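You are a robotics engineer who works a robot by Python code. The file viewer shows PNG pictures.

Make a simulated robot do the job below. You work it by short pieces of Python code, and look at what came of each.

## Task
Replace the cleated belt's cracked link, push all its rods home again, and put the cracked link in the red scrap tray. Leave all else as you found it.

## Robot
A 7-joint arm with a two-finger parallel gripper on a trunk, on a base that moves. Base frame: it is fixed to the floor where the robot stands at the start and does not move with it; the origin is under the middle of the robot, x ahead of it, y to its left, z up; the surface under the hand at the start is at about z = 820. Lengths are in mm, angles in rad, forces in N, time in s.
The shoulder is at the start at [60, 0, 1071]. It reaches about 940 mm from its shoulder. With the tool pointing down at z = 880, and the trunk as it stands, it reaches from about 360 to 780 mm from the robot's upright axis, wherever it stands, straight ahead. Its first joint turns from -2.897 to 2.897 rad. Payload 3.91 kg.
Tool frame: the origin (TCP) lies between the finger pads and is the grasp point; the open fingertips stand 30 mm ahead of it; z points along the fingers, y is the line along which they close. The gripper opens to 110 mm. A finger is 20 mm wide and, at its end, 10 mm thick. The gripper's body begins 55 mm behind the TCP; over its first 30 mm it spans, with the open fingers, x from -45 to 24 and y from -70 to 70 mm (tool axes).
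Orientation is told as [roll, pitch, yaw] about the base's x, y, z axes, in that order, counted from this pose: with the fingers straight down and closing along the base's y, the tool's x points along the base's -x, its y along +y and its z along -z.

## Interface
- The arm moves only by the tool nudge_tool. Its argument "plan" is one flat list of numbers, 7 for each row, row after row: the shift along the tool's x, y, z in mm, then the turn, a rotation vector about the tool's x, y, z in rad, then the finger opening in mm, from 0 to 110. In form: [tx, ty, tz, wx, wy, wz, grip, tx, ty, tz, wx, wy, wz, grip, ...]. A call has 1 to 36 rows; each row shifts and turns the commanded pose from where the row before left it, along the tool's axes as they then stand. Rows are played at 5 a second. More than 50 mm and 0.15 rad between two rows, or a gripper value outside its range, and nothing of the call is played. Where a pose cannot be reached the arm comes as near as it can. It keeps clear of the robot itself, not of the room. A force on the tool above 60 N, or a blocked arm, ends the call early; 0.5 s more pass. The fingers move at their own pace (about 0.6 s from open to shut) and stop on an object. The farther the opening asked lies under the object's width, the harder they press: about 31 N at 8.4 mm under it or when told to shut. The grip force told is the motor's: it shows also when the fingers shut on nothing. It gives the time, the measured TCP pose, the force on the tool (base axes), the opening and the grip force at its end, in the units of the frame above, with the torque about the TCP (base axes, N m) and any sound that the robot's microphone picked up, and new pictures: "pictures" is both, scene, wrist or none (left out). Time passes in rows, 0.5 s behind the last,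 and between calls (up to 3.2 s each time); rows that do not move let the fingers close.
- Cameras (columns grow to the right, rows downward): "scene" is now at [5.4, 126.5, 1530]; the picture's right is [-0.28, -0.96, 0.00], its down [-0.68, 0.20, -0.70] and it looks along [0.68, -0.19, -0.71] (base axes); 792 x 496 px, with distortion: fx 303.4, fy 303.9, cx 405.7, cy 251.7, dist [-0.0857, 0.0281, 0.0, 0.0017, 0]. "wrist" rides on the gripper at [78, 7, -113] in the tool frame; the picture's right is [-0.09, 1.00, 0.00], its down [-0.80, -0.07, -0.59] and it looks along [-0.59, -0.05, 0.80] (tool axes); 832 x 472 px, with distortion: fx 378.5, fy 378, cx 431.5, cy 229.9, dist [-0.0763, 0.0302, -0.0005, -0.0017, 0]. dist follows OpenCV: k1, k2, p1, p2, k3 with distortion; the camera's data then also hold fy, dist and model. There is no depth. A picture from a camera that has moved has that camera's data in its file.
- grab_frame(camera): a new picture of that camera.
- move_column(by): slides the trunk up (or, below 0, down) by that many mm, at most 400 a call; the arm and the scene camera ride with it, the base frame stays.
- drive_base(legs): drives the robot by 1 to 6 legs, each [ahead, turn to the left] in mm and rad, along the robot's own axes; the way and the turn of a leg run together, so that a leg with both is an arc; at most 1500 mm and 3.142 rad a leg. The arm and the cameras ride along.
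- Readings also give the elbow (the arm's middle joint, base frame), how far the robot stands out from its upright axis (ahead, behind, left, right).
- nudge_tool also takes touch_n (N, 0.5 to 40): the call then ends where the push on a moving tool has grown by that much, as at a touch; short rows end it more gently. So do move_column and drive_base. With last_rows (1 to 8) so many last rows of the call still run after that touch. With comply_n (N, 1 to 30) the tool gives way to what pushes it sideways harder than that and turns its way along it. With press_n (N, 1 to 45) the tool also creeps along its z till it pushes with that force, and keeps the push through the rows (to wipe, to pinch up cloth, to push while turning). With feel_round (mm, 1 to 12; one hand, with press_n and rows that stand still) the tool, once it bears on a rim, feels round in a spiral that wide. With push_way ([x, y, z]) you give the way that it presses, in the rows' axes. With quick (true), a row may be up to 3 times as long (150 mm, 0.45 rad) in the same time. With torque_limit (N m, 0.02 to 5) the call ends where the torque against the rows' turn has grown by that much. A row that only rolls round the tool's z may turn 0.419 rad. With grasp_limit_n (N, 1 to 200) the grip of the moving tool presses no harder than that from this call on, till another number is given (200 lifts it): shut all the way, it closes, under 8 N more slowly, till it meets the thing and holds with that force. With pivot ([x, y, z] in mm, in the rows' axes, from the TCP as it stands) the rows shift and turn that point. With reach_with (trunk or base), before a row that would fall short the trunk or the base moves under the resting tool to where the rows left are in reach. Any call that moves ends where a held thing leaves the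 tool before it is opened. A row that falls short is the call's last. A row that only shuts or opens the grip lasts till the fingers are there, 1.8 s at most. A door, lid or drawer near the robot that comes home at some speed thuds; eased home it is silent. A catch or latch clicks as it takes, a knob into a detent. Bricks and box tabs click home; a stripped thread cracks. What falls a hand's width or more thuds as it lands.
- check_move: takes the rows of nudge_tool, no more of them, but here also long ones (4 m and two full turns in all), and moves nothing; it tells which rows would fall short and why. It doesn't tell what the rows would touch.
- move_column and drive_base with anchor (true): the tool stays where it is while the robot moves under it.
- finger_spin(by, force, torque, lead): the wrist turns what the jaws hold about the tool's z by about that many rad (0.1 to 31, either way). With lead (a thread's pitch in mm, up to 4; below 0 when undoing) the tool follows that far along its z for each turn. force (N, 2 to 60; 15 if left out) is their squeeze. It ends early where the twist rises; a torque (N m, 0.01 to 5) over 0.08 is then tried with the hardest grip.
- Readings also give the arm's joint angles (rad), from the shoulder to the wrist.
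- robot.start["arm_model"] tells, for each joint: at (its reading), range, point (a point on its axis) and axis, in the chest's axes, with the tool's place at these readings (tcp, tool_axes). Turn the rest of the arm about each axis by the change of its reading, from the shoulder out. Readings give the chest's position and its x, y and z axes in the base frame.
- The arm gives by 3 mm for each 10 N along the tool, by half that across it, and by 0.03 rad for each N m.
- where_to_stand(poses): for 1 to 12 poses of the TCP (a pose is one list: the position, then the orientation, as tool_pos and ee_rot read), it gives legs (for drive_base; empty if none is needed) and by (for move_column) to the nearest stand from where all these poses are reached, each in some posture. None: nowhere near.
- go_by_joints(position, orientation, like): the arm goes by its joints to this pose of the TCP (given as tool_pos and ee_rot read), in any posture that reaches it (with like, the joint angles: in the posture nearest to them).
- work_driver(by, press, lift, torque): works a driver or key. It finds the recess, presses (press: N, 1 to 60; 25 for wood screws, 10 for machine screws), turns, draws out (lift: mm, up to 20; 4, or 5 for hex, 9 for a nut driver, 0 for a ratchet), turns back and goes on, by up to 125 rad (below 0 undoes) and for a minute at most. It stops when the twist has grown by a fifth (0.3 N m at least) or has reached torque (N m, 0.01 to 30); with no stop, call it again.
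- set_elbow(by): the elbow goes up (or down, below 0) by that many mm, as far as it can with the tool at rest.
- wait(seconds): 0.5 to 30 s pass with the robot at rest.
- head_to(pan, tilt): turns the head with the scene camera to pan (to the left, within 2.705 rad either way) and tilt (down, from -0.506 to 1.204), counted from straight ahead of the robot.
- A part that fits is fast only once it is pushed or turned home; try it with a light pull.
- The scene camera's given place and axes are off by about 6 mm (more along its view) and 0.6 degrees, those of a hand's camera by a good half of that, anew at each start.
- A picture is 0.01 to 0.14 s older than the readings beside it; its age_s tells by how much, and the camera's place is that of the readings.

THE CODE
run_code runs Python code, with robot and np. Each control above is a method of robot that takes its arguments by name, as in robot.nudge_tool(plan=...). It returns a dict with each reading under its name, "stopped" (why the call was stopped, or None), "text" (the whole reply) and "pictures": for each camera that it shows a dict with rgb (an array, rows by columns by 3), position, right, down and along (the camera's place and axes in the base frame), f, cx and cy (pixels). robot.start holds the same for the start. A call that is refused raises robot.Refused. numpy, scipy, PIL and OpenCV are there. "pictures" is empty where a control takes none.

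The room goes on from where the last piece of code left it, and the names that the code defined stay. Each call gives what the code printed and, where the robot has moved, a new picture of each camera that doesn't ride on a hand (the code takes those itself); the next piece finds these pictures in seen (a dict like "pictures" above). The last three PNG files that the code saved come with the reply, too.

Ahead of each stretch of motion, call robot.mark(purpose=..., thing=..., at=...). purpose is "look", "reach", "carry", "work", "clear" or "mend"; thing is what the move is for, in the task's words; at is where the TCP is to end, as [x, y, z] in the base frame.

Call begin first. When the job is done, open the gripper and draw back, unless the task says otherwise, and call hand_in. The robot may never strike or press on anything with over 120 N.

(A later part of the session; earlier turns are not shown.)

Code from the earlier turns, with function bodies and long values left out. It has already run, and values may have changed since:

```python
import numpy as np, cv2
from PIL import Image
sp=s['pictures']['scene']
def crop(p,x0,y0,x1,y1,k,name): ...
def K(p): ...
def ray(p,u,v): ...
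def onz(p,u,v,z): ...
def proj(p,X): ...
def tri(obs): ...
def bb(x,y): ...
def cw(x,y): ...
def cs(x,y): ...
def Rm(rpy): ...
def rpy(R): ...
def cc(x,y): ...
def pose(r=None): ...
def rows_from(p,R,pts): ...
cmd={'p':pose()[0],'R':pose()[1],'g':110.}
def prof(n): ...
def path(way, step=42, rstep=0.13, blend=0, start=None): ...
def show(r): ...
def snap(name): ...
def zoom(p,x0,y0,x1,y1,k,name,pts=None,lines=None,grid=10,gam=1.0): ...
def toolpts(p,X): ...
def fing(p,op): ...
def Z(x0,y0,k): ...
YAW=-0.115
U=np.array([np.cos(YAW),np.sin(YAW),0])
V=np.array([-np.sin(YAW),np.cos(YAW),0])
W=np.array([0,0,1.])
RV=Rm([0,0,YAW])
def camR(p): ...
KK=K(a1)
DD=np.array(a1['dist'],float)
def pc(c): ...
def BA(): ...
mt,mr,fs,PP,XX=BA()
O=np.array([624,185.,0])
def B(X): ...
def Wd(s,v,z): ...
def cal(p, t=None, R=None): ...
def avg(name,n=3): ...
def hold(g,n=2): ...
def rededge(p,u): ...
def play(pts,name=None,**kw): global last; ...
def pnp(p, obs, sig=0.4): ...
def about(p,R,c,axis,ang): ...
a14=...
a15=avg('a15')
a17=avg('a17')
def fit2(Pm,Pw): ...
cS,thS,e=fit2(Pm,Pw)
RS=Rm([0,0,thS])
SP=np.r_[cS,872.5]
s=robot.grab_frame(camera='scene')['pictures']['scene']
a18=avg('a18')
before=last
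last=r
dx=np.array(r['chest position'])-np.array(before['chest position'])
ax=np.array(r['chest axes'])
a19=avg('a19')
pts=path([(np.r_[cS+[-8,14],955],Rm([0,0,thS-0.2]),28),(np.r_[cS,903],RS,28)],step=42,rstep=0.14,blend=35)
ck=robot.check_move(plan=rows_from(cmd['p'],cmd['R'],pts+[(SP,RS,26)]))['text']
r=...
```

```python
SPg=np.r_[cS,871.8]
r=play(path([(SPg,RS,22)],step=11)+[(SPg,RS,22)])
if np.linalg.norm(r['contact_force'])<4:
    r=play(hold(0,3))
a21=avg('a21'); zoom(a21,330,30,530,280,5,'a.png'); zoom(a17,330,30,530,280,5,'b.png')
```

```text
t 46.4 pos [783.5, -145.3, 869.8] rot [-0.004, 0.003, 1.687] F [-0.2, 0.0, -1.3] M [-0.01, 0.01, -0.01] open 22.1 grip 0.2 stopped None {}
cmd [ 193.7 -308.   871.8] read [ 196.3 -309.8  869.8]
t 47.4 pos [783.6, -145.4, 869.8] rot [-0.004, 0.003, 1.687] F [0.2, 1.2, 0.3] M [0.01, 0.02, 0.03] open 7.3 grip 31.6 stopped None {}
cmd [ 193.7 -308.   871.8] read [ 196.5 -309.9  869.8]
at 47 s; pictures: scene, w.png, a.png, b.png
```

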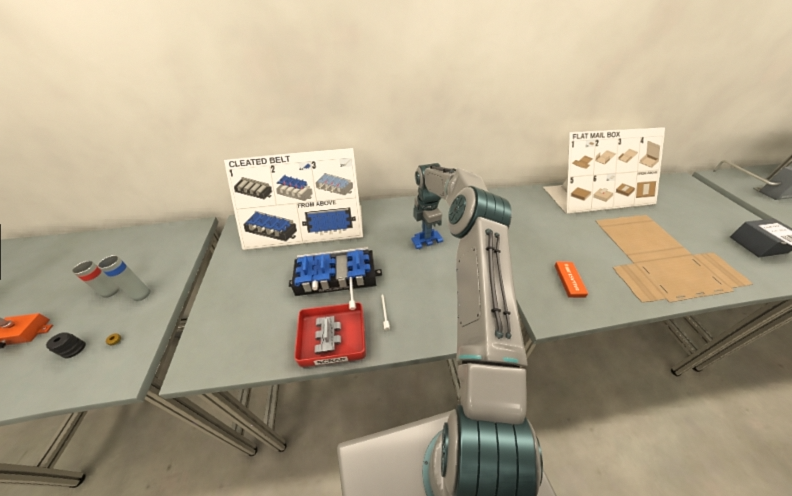

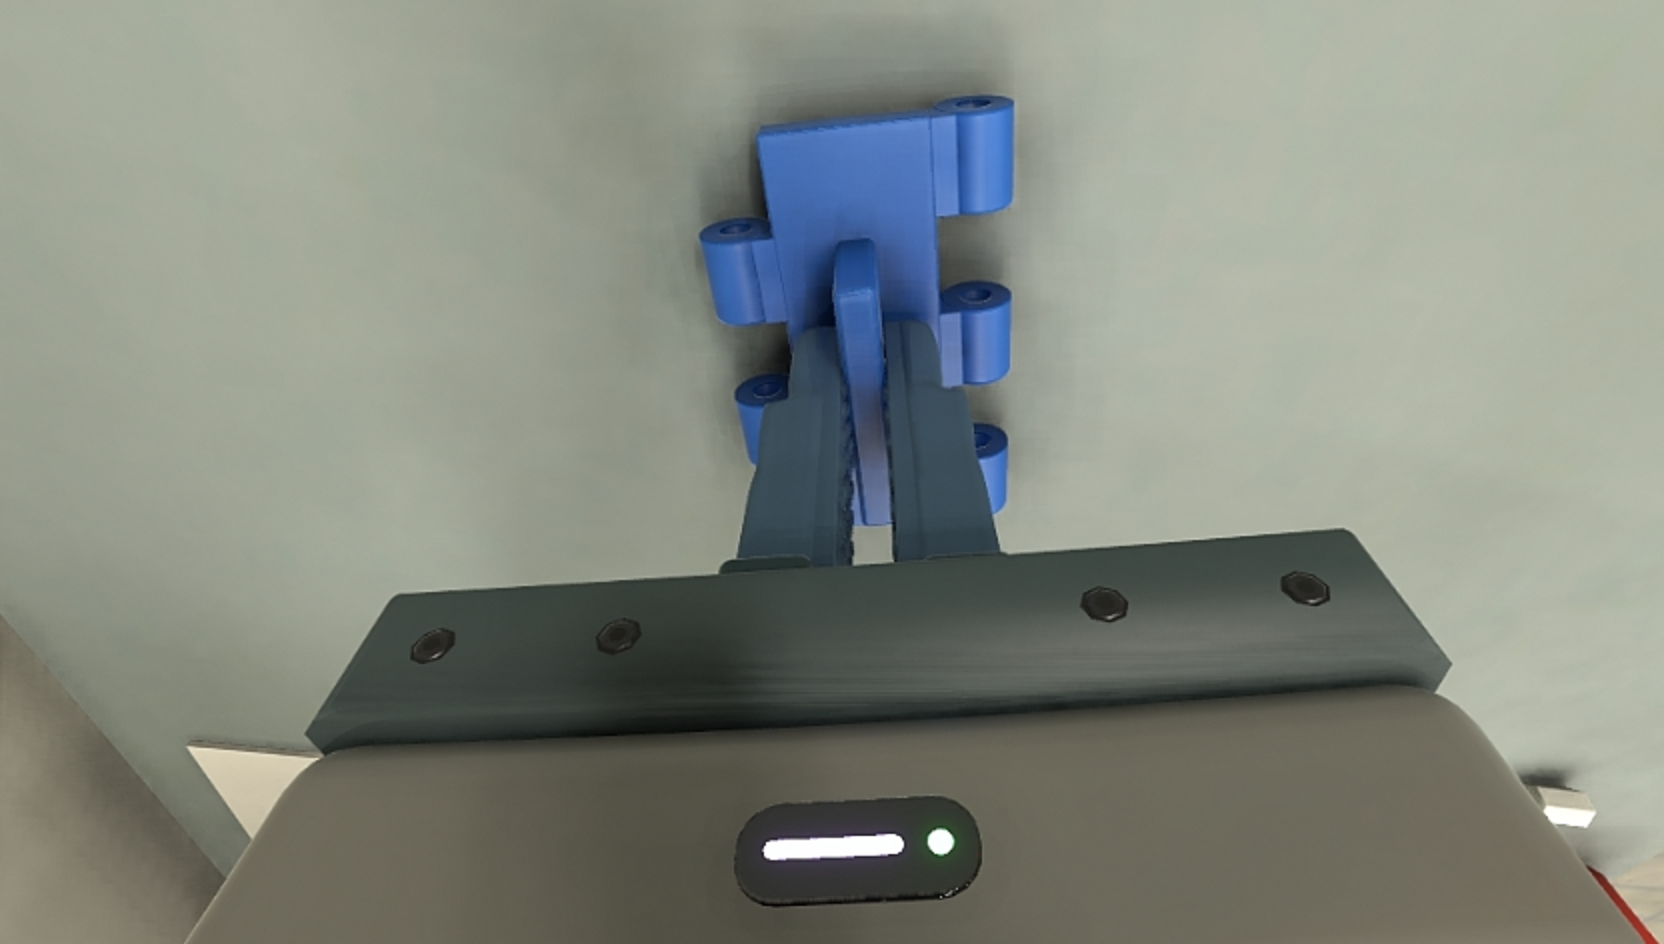

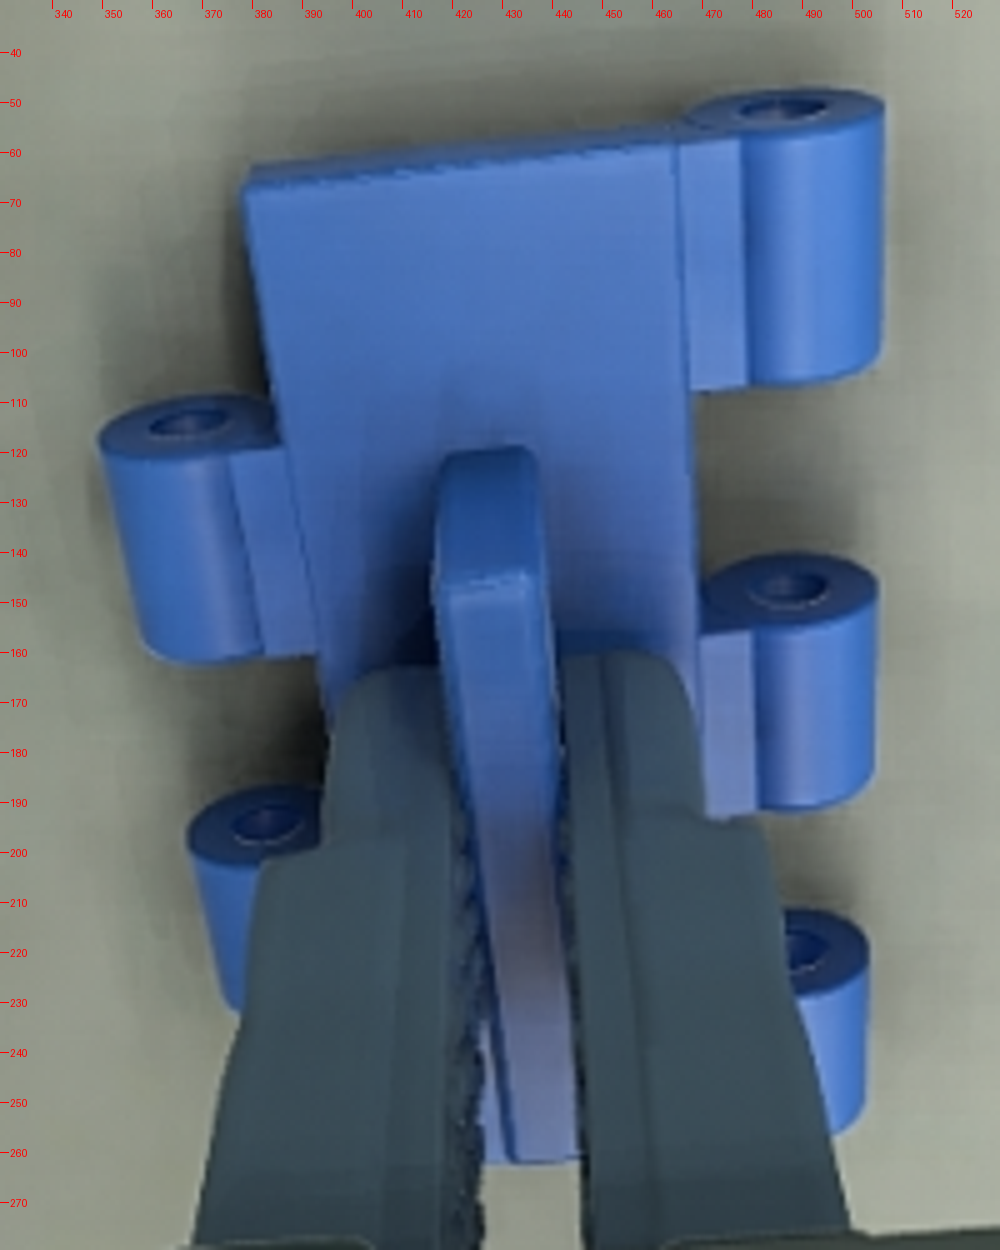

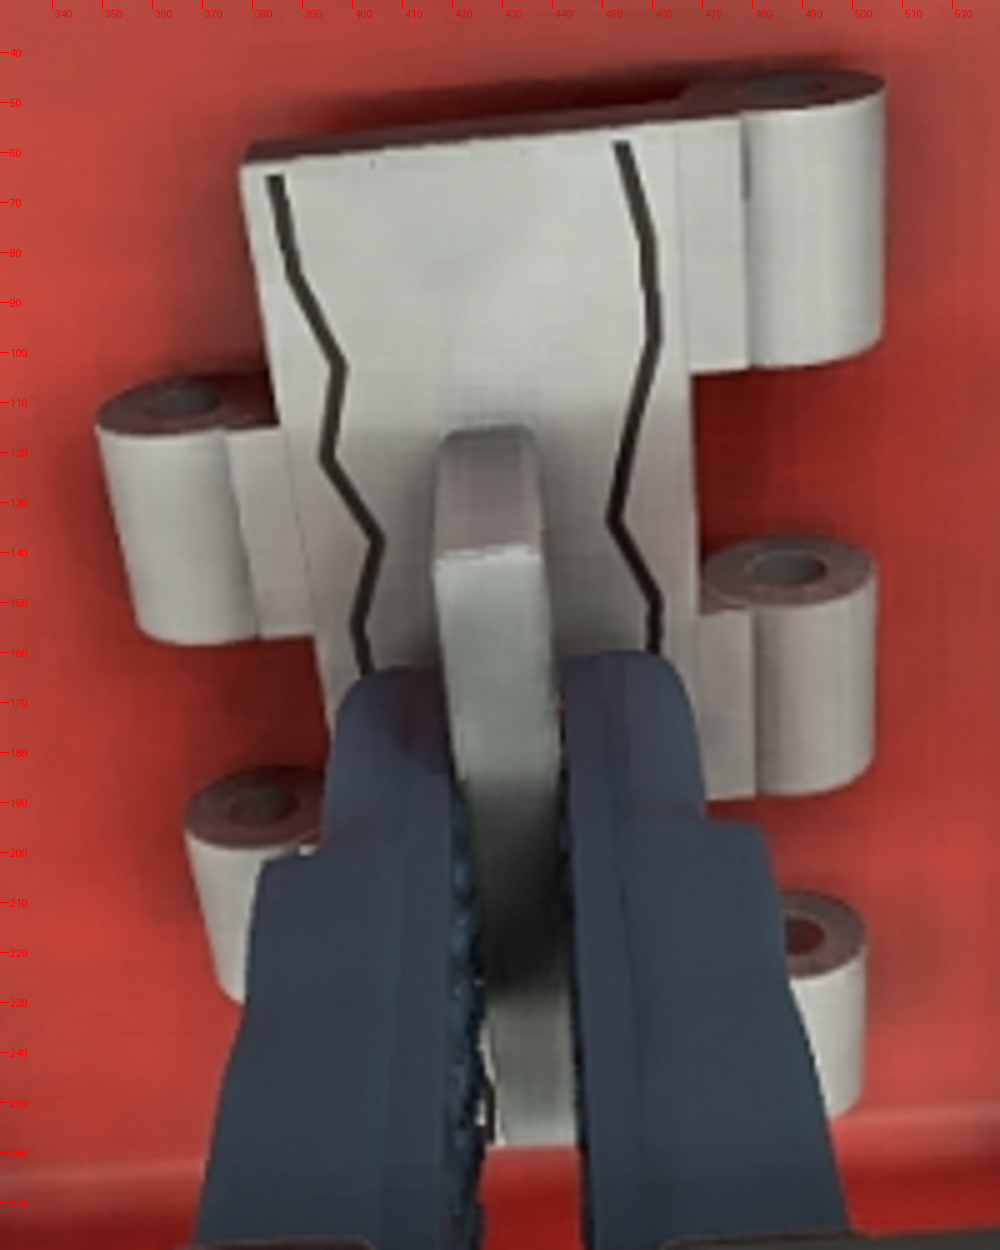

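```python
TL=Wd(67.2,-23.4,914.5)
robot.mark(purpose='carry',thing='spare link',at=list(TL))
pts=path([(np.r_[cS+[-3,3],925],RS,0),(np.r_[735,-10,980.],Rm([0,0,0.65]),0),(Wd(67.2,-23.4,975),RV,0),(Wd(67.2,-23.4,936),RV,0)],step=38,rstep=0.14,blend=22)
ck=robot.check_move(plan=rows_from(cmd['p'],cmd['R'],pts))['text']; print(ck,len(pts))
if 'every' in ck:
    r=play(pts); a22=avg('a22'); zoom(a22,300,10,560,290,5,'b.png')
```

```text
every row is in reach 18
t 51.5 pos [689.6, 152.8, 934.3] rot [0.003, -0.003, -0.119] F [-0.3, -0.3, -1.2] M [0.01, -0.02, -0.03] open 7.3 grip 30.7 stopped None {}
cmd [ 67.2 -23.4 936. ] read [ 68.9 -24.5 934.3]
at 51 s; pictures: scene, w.png, b.png
```

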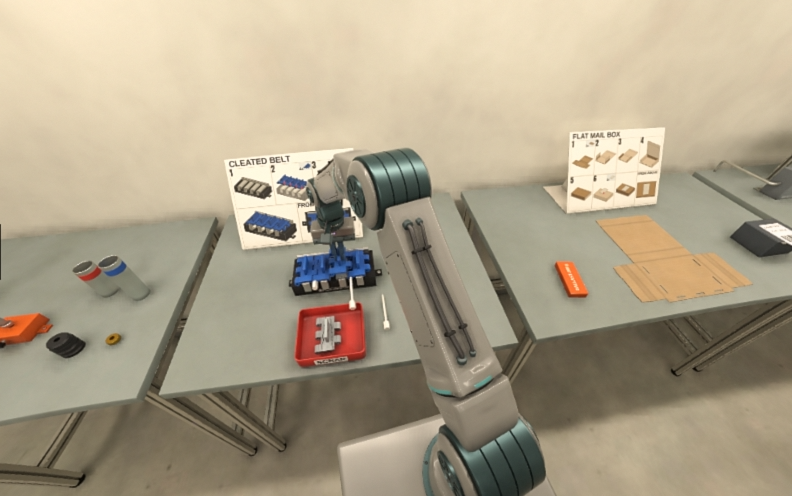

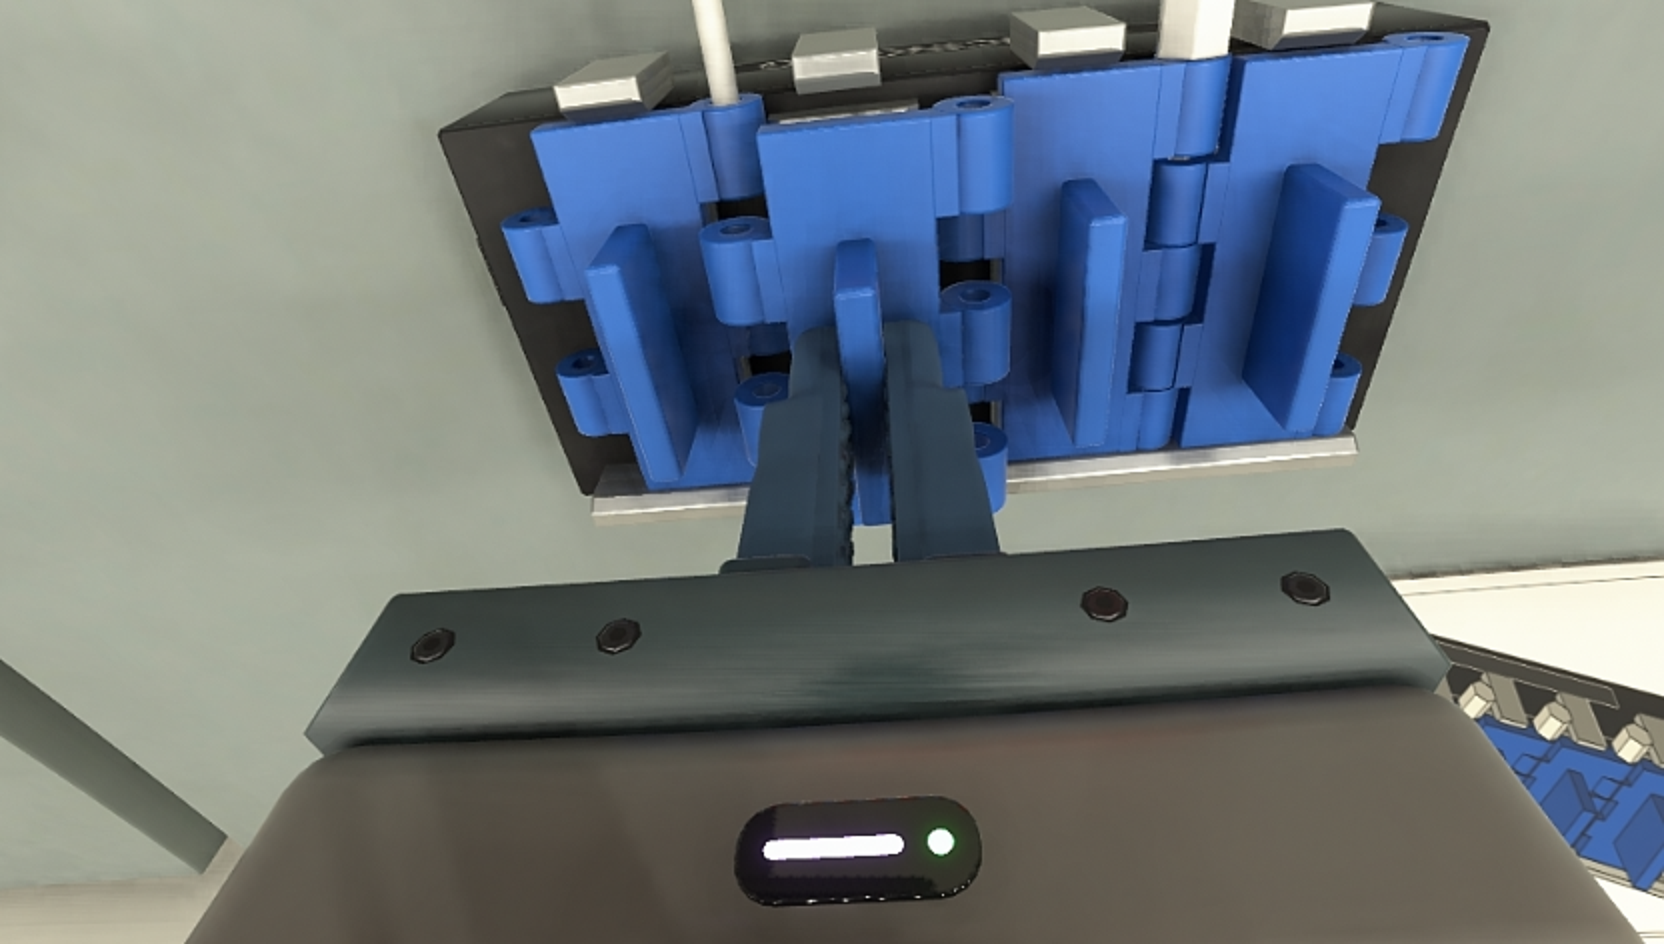

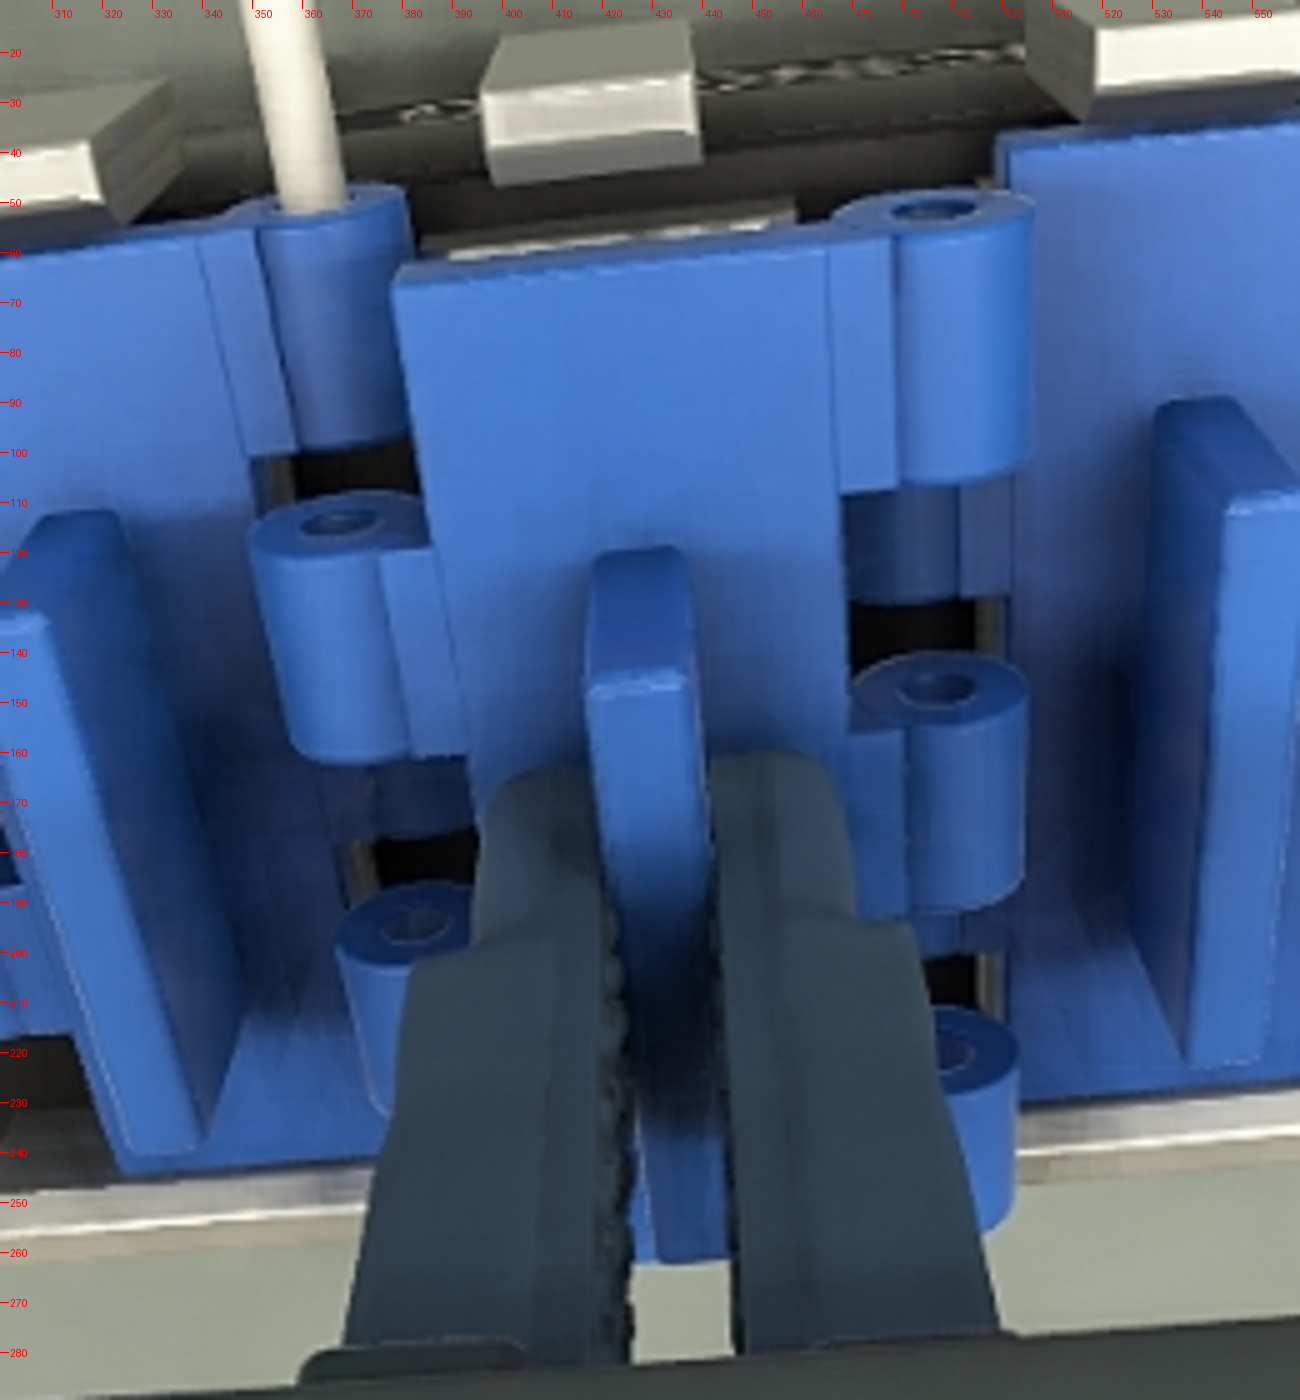

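```python
def ortho(c,s0,s1,v0,v1,z,k=5):
    ss=np.arange(s0,s1,1/k); vv=np.arange(v0,v1,1/k); Vv,Ss=np.meshgrid(vv,ss)
    X=O+Ss[...,None]*U+Vv[...,None]*V+z*W
    uv=proj(c,X.reshape(-1,3)).reshape(Ss.shape+(2,)).astype(np.float32)
    return cv2.remap(c['rgb'],uv[...,0],uv[...,1],cv2.INTER_CUBIC)
def grad(im):
    g=cv2.GaussianBlur(np.log(im.astype(np.float32)+20),(0,0),1.5); return np.sqrt((cv2.Sobel(g,-1,1,0)**2+cv2.Sobel(g,-1,0,1)**2).sum(2))
def match(cr,cn,s,v,z,h=4,m=4,k=5):
    T=grad(ortho(cr,s-h,s+h,v-h,v+h,z,k)); I=grad(ortho(cn,s-h-m,s+h+m,v-h-m,v+h+m,z,k))
    R=cv2.matchTemplate(I,T,cv2.TM_CCOEFF_NORMED); i,j=np.unravel_index(R.argmax(),R.shape)
    def sub(a,b,c): return .5*(a-c)/(a-2*b+c)
    di=sub(R[i-1,j],R[i,j],R[i+1,j]) if 0<i<R.shape[0]-1 else 0; dj=sub(R[i,j-1],R[i,j],R[i,j+1]) if 0<j<R.shape[1]-1 else 0
    return (i+di)/k-m,(j+dj)/k-m,R.max()
FE=[(20,-92,878.2),(41,-92,878.2),(59.5,-92,878.2),(20,61.3,878.2),(40,95,878.2),(40,61,878.2),(59.5,61,878.2),(80,61,878.2),(120,61,878.2),(11,-84,877),(11,-65.7,877),(11,-33,877),(11,-15,877),(11,36.3,877),(20.4,-120.7,862.3),(20.4,124,862),(129,-109,877),(129,112,877),(41.5,-78,904.8),(41.5,23.5,904.8),(41.5,81,904.8)]
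def register(p,cr,FE,c0=None,thr=0.75):
    c=c0 or cal(p)
    for it in range(2):
        obs=[]
        for s,v,z in FE:
            uv=proj(c,Wd(s,v,z))[0]
            if not(8<uv[0]<824 and 6<uv[1]<275): continue
            ds,dv,q=match(cr,c,s,v,z,m=4 if it==0 else 2)
            if q>thr: obs.append((Wd(s,v,z),proj(c,Wd(s+ds,v+dv,z))[0]))
        c=pnp(p,obs,0.3)
    print(len(obs),'tcp',B(c['tcp'][0]).round(2),'rpy',rpy(c['tcp'][1]).round(4)); return c
c14=cal(a14); print('ref',B(c14['tcp'][0]).round(2),rpy(c14['tcp'][1]).round(4))
c15=register(a15,c14,FE); c22=register(a22,c14,FE)
# held links in the tool frame
def intool(uv,zt):
    n=cv2.undistortPointsIter(np.array([[uv]],float),KK,DD,None,None,(3,100,1e-9))[0,0]; d=mr@np.r_[n,1]; return mt+d*(zt-mt[2])/d[2]
zz=Z(330,30,5)
old=[(240,166),(692,374),(277,426),(315,634),(700,614),(737,118)]; new=[(243,187),(693,392),(279,447),(317,654),(701,634),(737,139)]
Po=np.array([intool(zz(*q),36.3) for q in old]); Pn=np.array([intool(zz(*q),36.3) for q in new]); print((Pn-Po).round(2))
o1=ortho(c14,10,130,-75,30,878.2,8); dz=c22['tcp'][0][2]-c14['tcp'][0][2]
o2=ortho(c22,10,130,-75,30,878.2,8); o3=ortho(c22,10,130,-75,30,878.2+dz,8)
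Image.fromarray(np.hstack([o1,o2])).save('a.png'); Image.fromarray(np.hstack([o1,o3])).save('b.png')
```

```text
ref [ 69.57 -23.18 914.65] [-0.002 -0.002 -0.115]
pnp shift [ 0.045  0.429 -1.222  0.    -0.002  0.   ] res [-0.  -0.   0.1  0.2  0.2  0.1 -0.3 -0.  -0.2  0.1 -0.2  0.1  0.  -0.1
 -0.1 -0.1 -0.2 -0.2 -0.2 -0.4 -0.   0.   0.1 -0.   0.  -0.6  0.  -0.1
 -0.1 -0.   0.3  0.3 -0.1  0.2  2.3  0.1  0.6  0.2 -0.1  0.1 -0.2  0.1]
pnp shift [ 0.054  0.428 -1.211  0.    -0.001  0.   ] res [-0.  -0.1  0.1  0.1  0.3  0.1 -0.3 -0.2 -0.2  0.  -0.2  0.1  0.  -0.1
 -0.1 -0.2 -0.2 -0.2 -0.2 -0.4 -0.   0.   0.1  0.2  0.  -0.5  0.  -0.1
 -0.1 -0.   0.3  0.3 -0.2  0.3  1.3  0.2  0.5  0.2 -0.   0.1 -0.1  0.2]
21 tcp [ 69.06 -23.87 925.44] rpy [-0.001 -0.002 -0.116]
pnp shift [ 0.782  0.766 -0.491 -0.001 -0.002  0.   ] res [ 0.   0.1  0.3  0.2  0.5  0.  -0.4 -0.2 -0.1  0.2 -0.1  0.2 -0.   0.1
 -0.1 -0.2 -0.3 -0.2 -0.2 -0.5 -0.1 -0.1  0.  -0.  -0.  -0.3  0.  -0.2
 -0.2 -0.1  0.2  0.1 -0.3  0.5  5.5  0.1  0.7  0.1  0.   0.  -0.3  0.2]
pnp shift [ 0.776  0.771 -0.483 -0.001 -0.003  0.   ] res [ 0.1  0.1  0.3  0.3  0.5  0.1 -0.5 -0.3 -0.1  0.2 -0.1  0.1 -0.1  0.
 -0.1 -0.2 -0.3 -0.3 -0.2 -0.4 -0.1 -0.   0.  -0.1 -0.  -0.3  0.1 -0.2
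 -0.2 -0.1  0.2 -0.  -0.3  0.5  0.8  0.4  0.7  0.1  0.1 -0.  -0.3  0.4]
21 tcp [ 69.54 -23.   934.39] rpy [ 0.001 -0.004 -0.119]
[[-1.54 -0.03  0.  ]
 [-1.49  0.03  0.  ]
 [-1.78 -0.12  0.  ]
 [-1.93 -0.11  0.  ]
 [-1.92  0.03  0.  ]
 [-1.51 -0.04  0.  ]]
at 51 s; pictures: a.png, b.png
```

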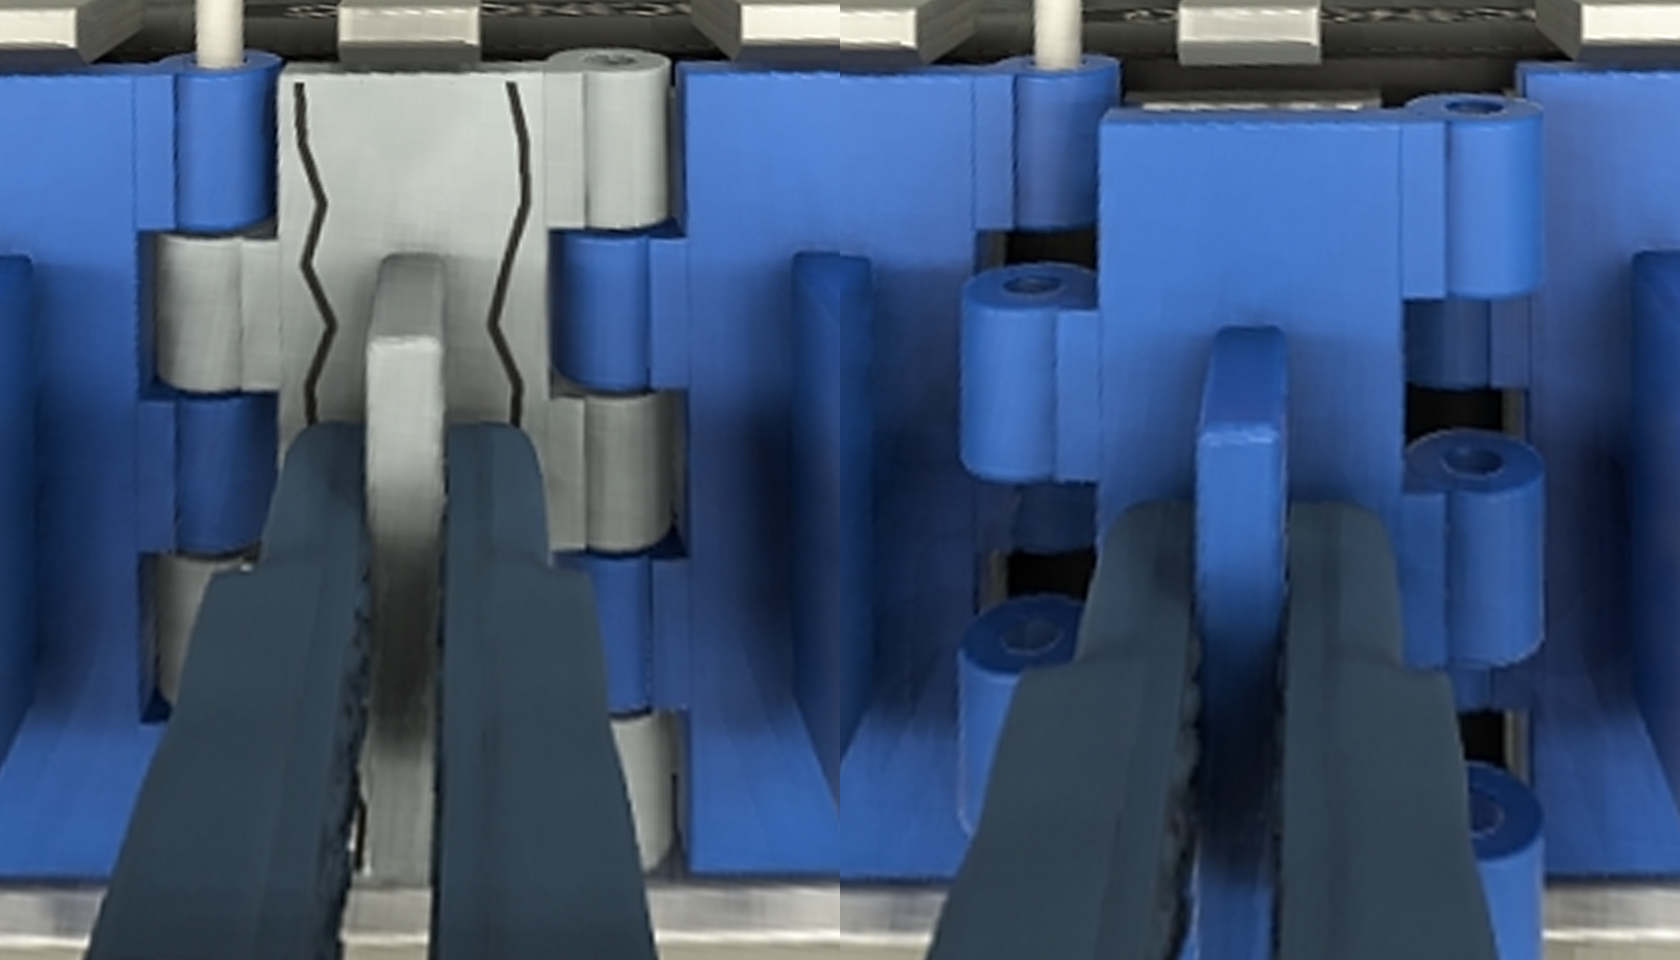

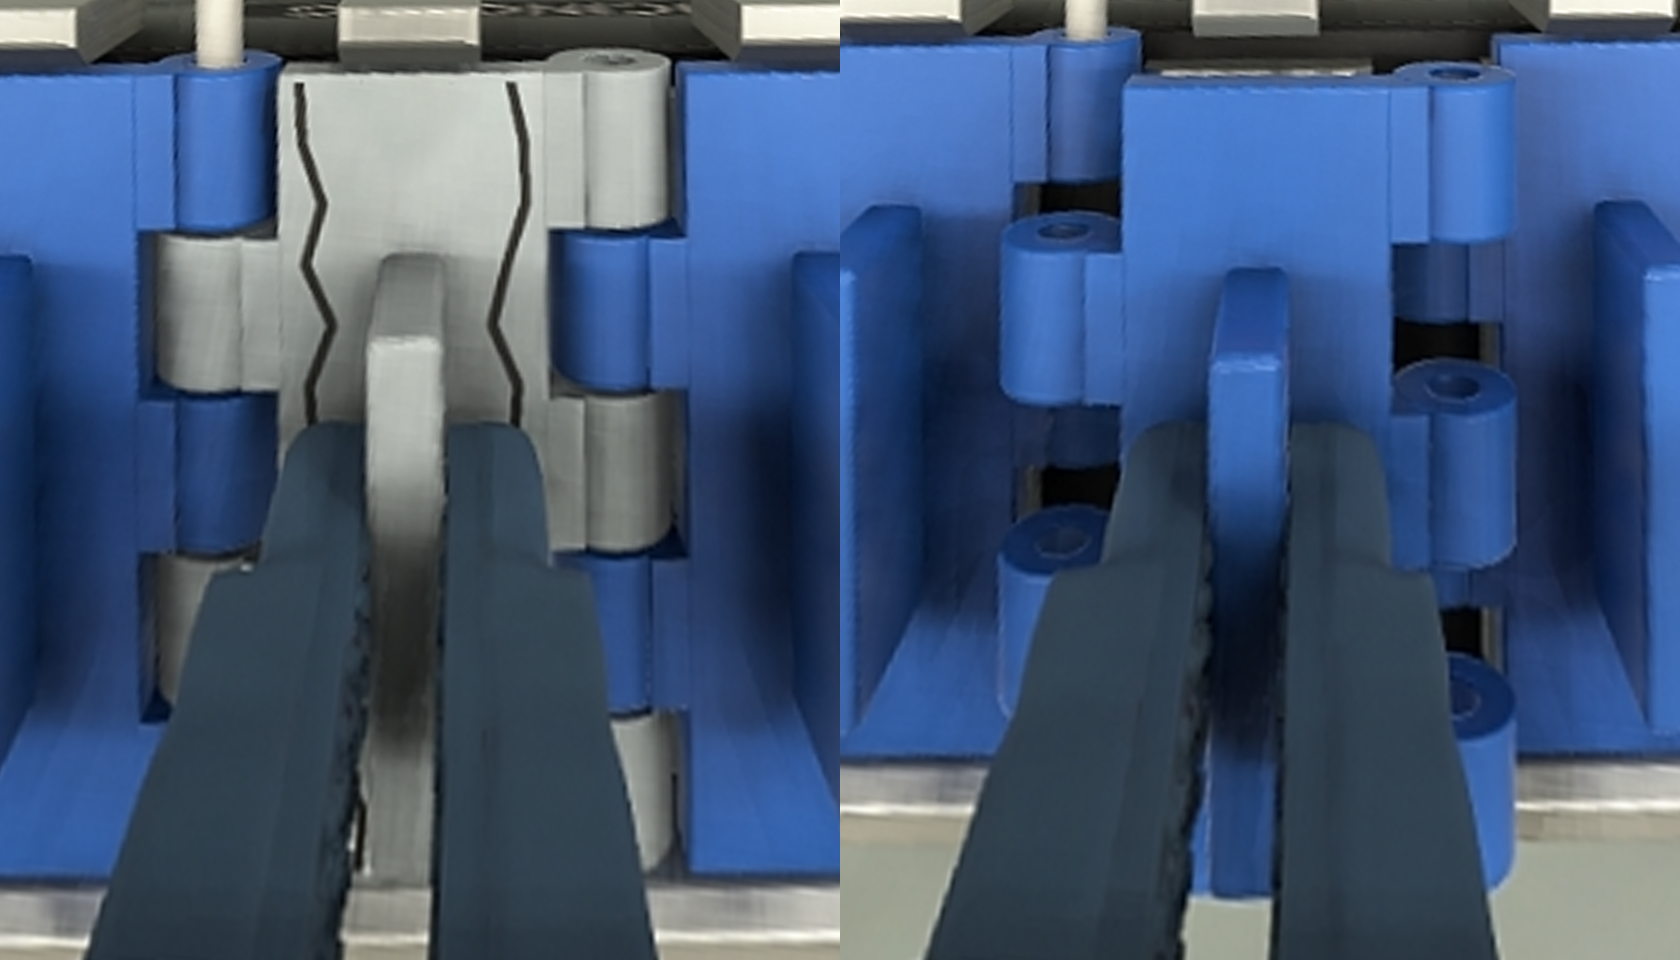

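```python
RV2=Rm([0,0.002,YAW+0.003])
r=play([(Wd(65.9,-23.6,935),RV2,0),(Wd(65.5,-23.65,933.5),RV2,0)])
a23=avg('a23'); c23=register(a23,c14,FE)
def linkpos(c): 
    t,R=c['tcp']; return B(t+R@np.array([-1.7,0,36.3]))
print('link',linkpos(c23).round(2),'want',B(c14['tcp'][0]+c14['tcp'][1]@np.array([0,0,36.3])).round(2))
dz=c23['tcp'][0][2]-c14['tcp'][0][2]
Image.fromarray(np.hstack([o1,ortho(c23,10,130,-75,30,878.2+dz,8)])).save('b.png')
```

```text
t 52.4 pos [689.4, 153.8, 932.7] rot [0.003, -0.003, -0.118] F [0.5, 0.6, -0.6] M [-0.01, 0.01, 0.0] open 7.3 grip 31.3 stopped None {}
cmd [ 65.5 -23.6 933.5] read [ 68.5 -23.5 932.7]
pnp shift [-0.014 -0.199 -0.834 -0.001 -0.003 -0.   ] res [ 0.1 -0.2  0.2  0.1  0.5  0.  -0.4 -0.  -0.   0.1 -0.3  0.1 -0.1 -0.
 -0.  -0.2 -0.3 -0.2 -0.2 -0.2 -0.1 -0.   0.   0.1 -0.  -0.3  0.  -0.
 -0.2 -0.   0.3 -0.  -0.5  0.5  5.6  0.1  0.7  0.1  0.1 -0.  -0.3  0.3]
pnp shift [-0.031 -0.207 -0.829 -0.001 -0.003 -0.   ] res [ 0.  -0.1  0.2  0.1  0.5  0.  -0.4 -0.1  0.   0.  -0.3  0.1 -0.1 -0.
 -0.1 -0.2 -0.3 -0.2 -0.2 -0.3 -0.1  0.   0.   0.  -0.  -0.3  0.  -0.
 -0.2 -0.1  0.3  0.1 -0.5  0.5  3.2  0.1  0.8 -0.   0.1  0.  -0.2  0.4]
21 tcp [ 67.63 -24.3  932.08] rpy [ 0.001 -0.004 -0.117]
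link [ 69.46 -24.25 895.79] want [ 69.63 -23.25 878.35]
at 52 s; pictures: scene, w.png, b.png
```

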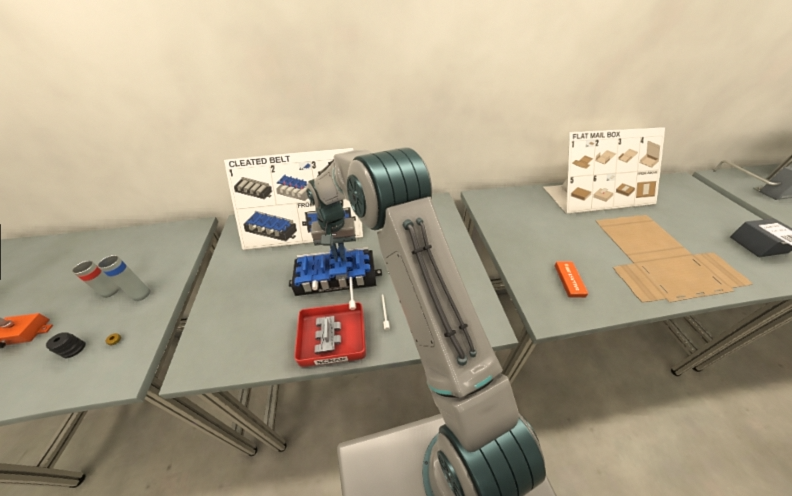

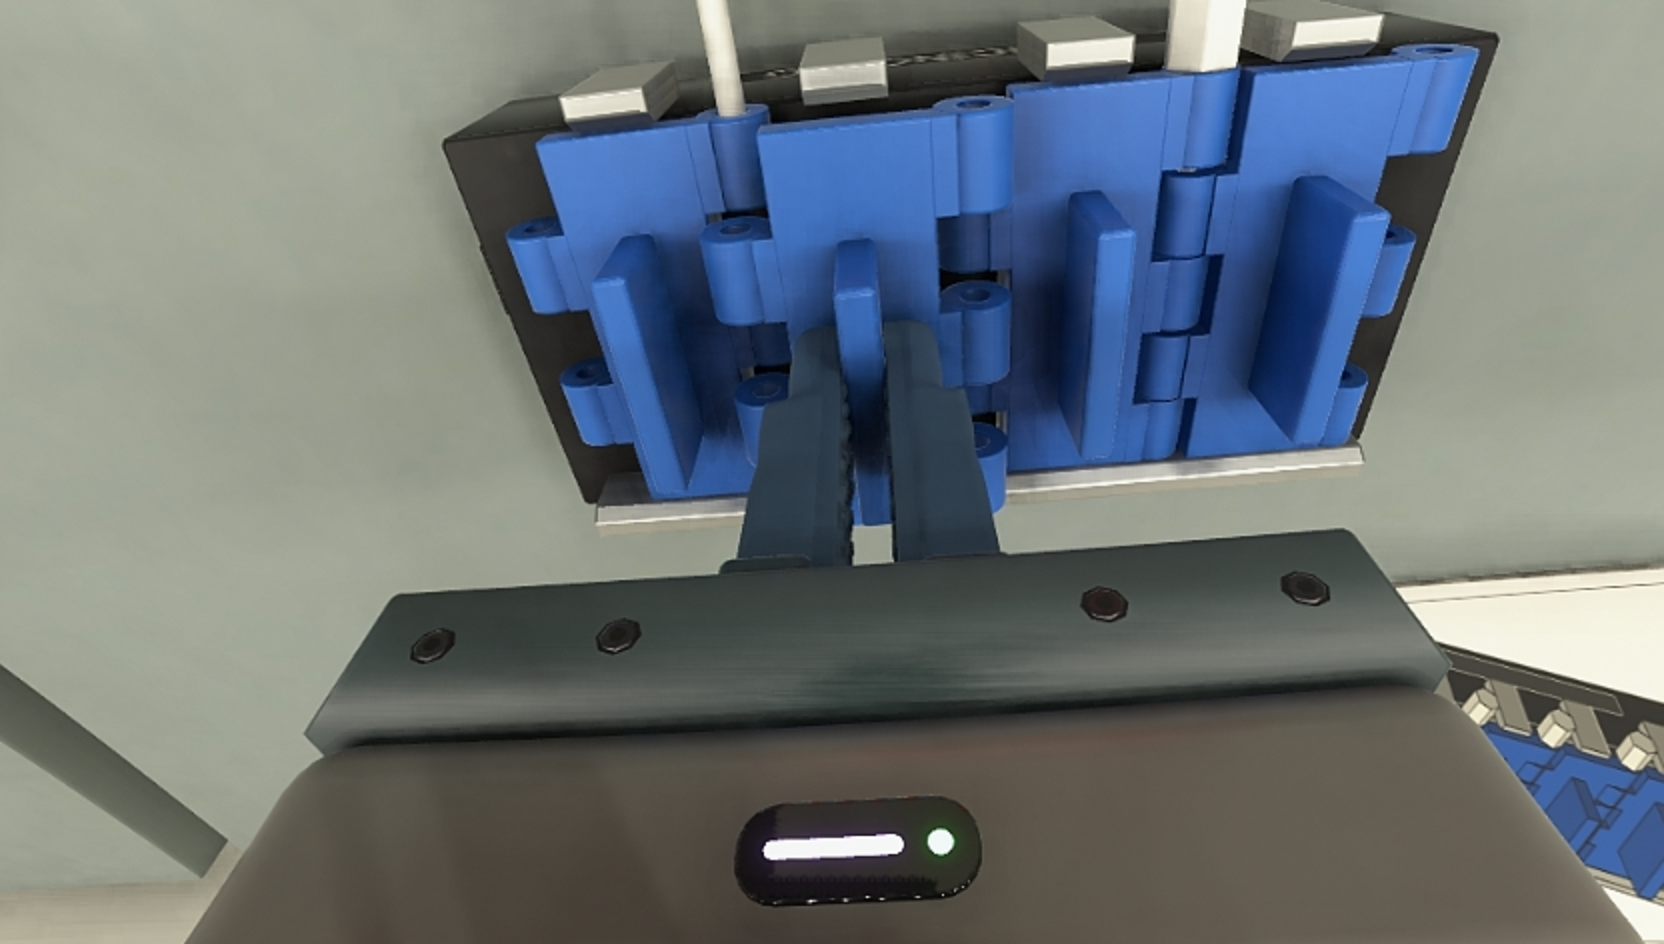

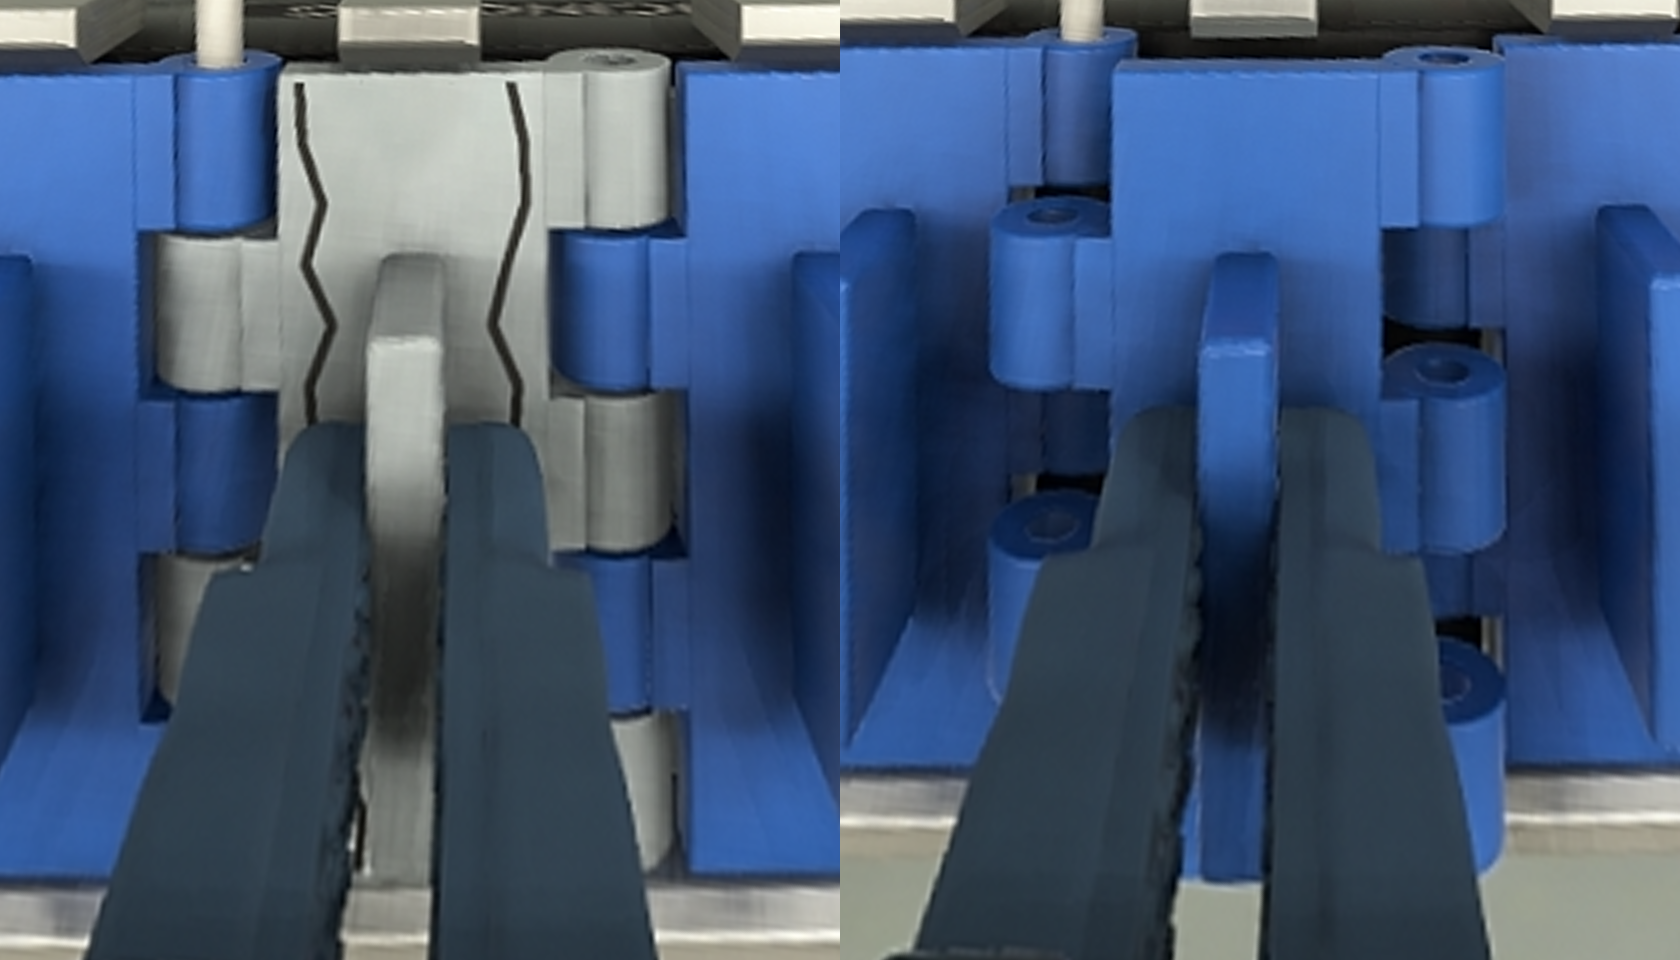

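```python
pts=[(Wd(65.6,-23.1,932),RV2,0)]+[(Wd(65.6,-23.1,z),RV2,0) for z in (929.5,927,924,921,918.5,916.5,915,913.5)]
r=play(pts,touch_n=3)
a24=avg('a24'); c24=register(a24,c14,FE)
print('link',linkpos(c24).round(2))
Image.fromarray(np.hstack([o1,ortho(c24,10,130,-75,30,878.2,8)])).save('b.png')
```

```text
t: 54.8
tool_pos: [688.9, 152.6, 914.9]
ee_rot: [0.003, -0.003, -0.118]
contact_force: [0.4, 0.2, 0.7]
moment: [0.0, -0.03, 0.03]
opening: 7.3
finger_force: 31.3
joint angles: [-0.18, 0.819, 0.122, 1.41, -0.112, 0.916, 0.447]
elbow: [405.2, 59.1, 1300.8]
joints allow a turn about the tool's z of: [3.142, -4.014]
trunk travel left (down, up): [-515.0, 95.0]
robot x, y, heading: [44.1, -2.1, 0.0]
stands out: [699.0, 250.0, 258.0, 258.0]
chest position: [46.1, 0.7, 1069.4]
chest axes: [[1.0, 0.0003, -0.0001], [-0.0003, 1.0, -0.0002], [0.0001, 0.0002, 1.0]]
head pan, tilt: [-0.281, 0.791]
stopped in row 9: the force on the tool changed by as much as was asked; the commanded pose now lies on the row's line, as far along as the tool got
t 54.8 pos [688.9, 152.6, 914.9] rot [0.003, -0.003, -0.118] F [0.4, 0.2, 0.7] M [0.0, -0.03, 0.03] open 7.3 grip 31.3 stopped stopped in row 9: the force on the tool changed by as much as was asked; the commanded pose now lies on the row's line, as far along as the tool got {}
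cmd [ 65.6 -23.1 914.9] read [ 68.2 -24.7 914.9]
pnp shift [ 1.051 -0.394 -1.146 -0.001  0.     0.001] res [ 0.2 -0.1  0.2 -0.3  0.5 -0.2  0.   0.  -0.1  0.  -0.1  0.1  0.1 -0.1
  0.1 -0.1 -0.1  0.1 -0.5  0.3 -0.5 -0.3 -0.1  0.4 -0.1  0.2 -0.   0.2
 -0.7 -0.2 -0.1  0.2  3.7 -0.3  0.5 -0.1  0.1 -0.2  0.   0.2]
pnp shift [ 1.05  -0.4   -1.138 -0.001  0.     0.001] res [ 0.2 -0.1  0.2 -0.4  0.5 -0.2 -0.1 -0.  -0.1  0.1 -0.1  0.1  0.1 -0.1
 -0.  -0.1 -0.1  0.1 -0.5  0.2 -0.5 -0.3 -0.1  0.4 -0.1  0.3 -0.   0.2
 -0.8 -0.  -0.1  0.1  3.5 -0.2  0.5 -0.1  0.1 -0.1  0.1  0.1]
20 tcp [ 68.28 -24.02 914.2 ] rpy [ 0.002 -0.001 -0.116]
link [ 70.03 -23.95 877.9 ]
at 55 s; pictures: scene, w.png, b.png
```

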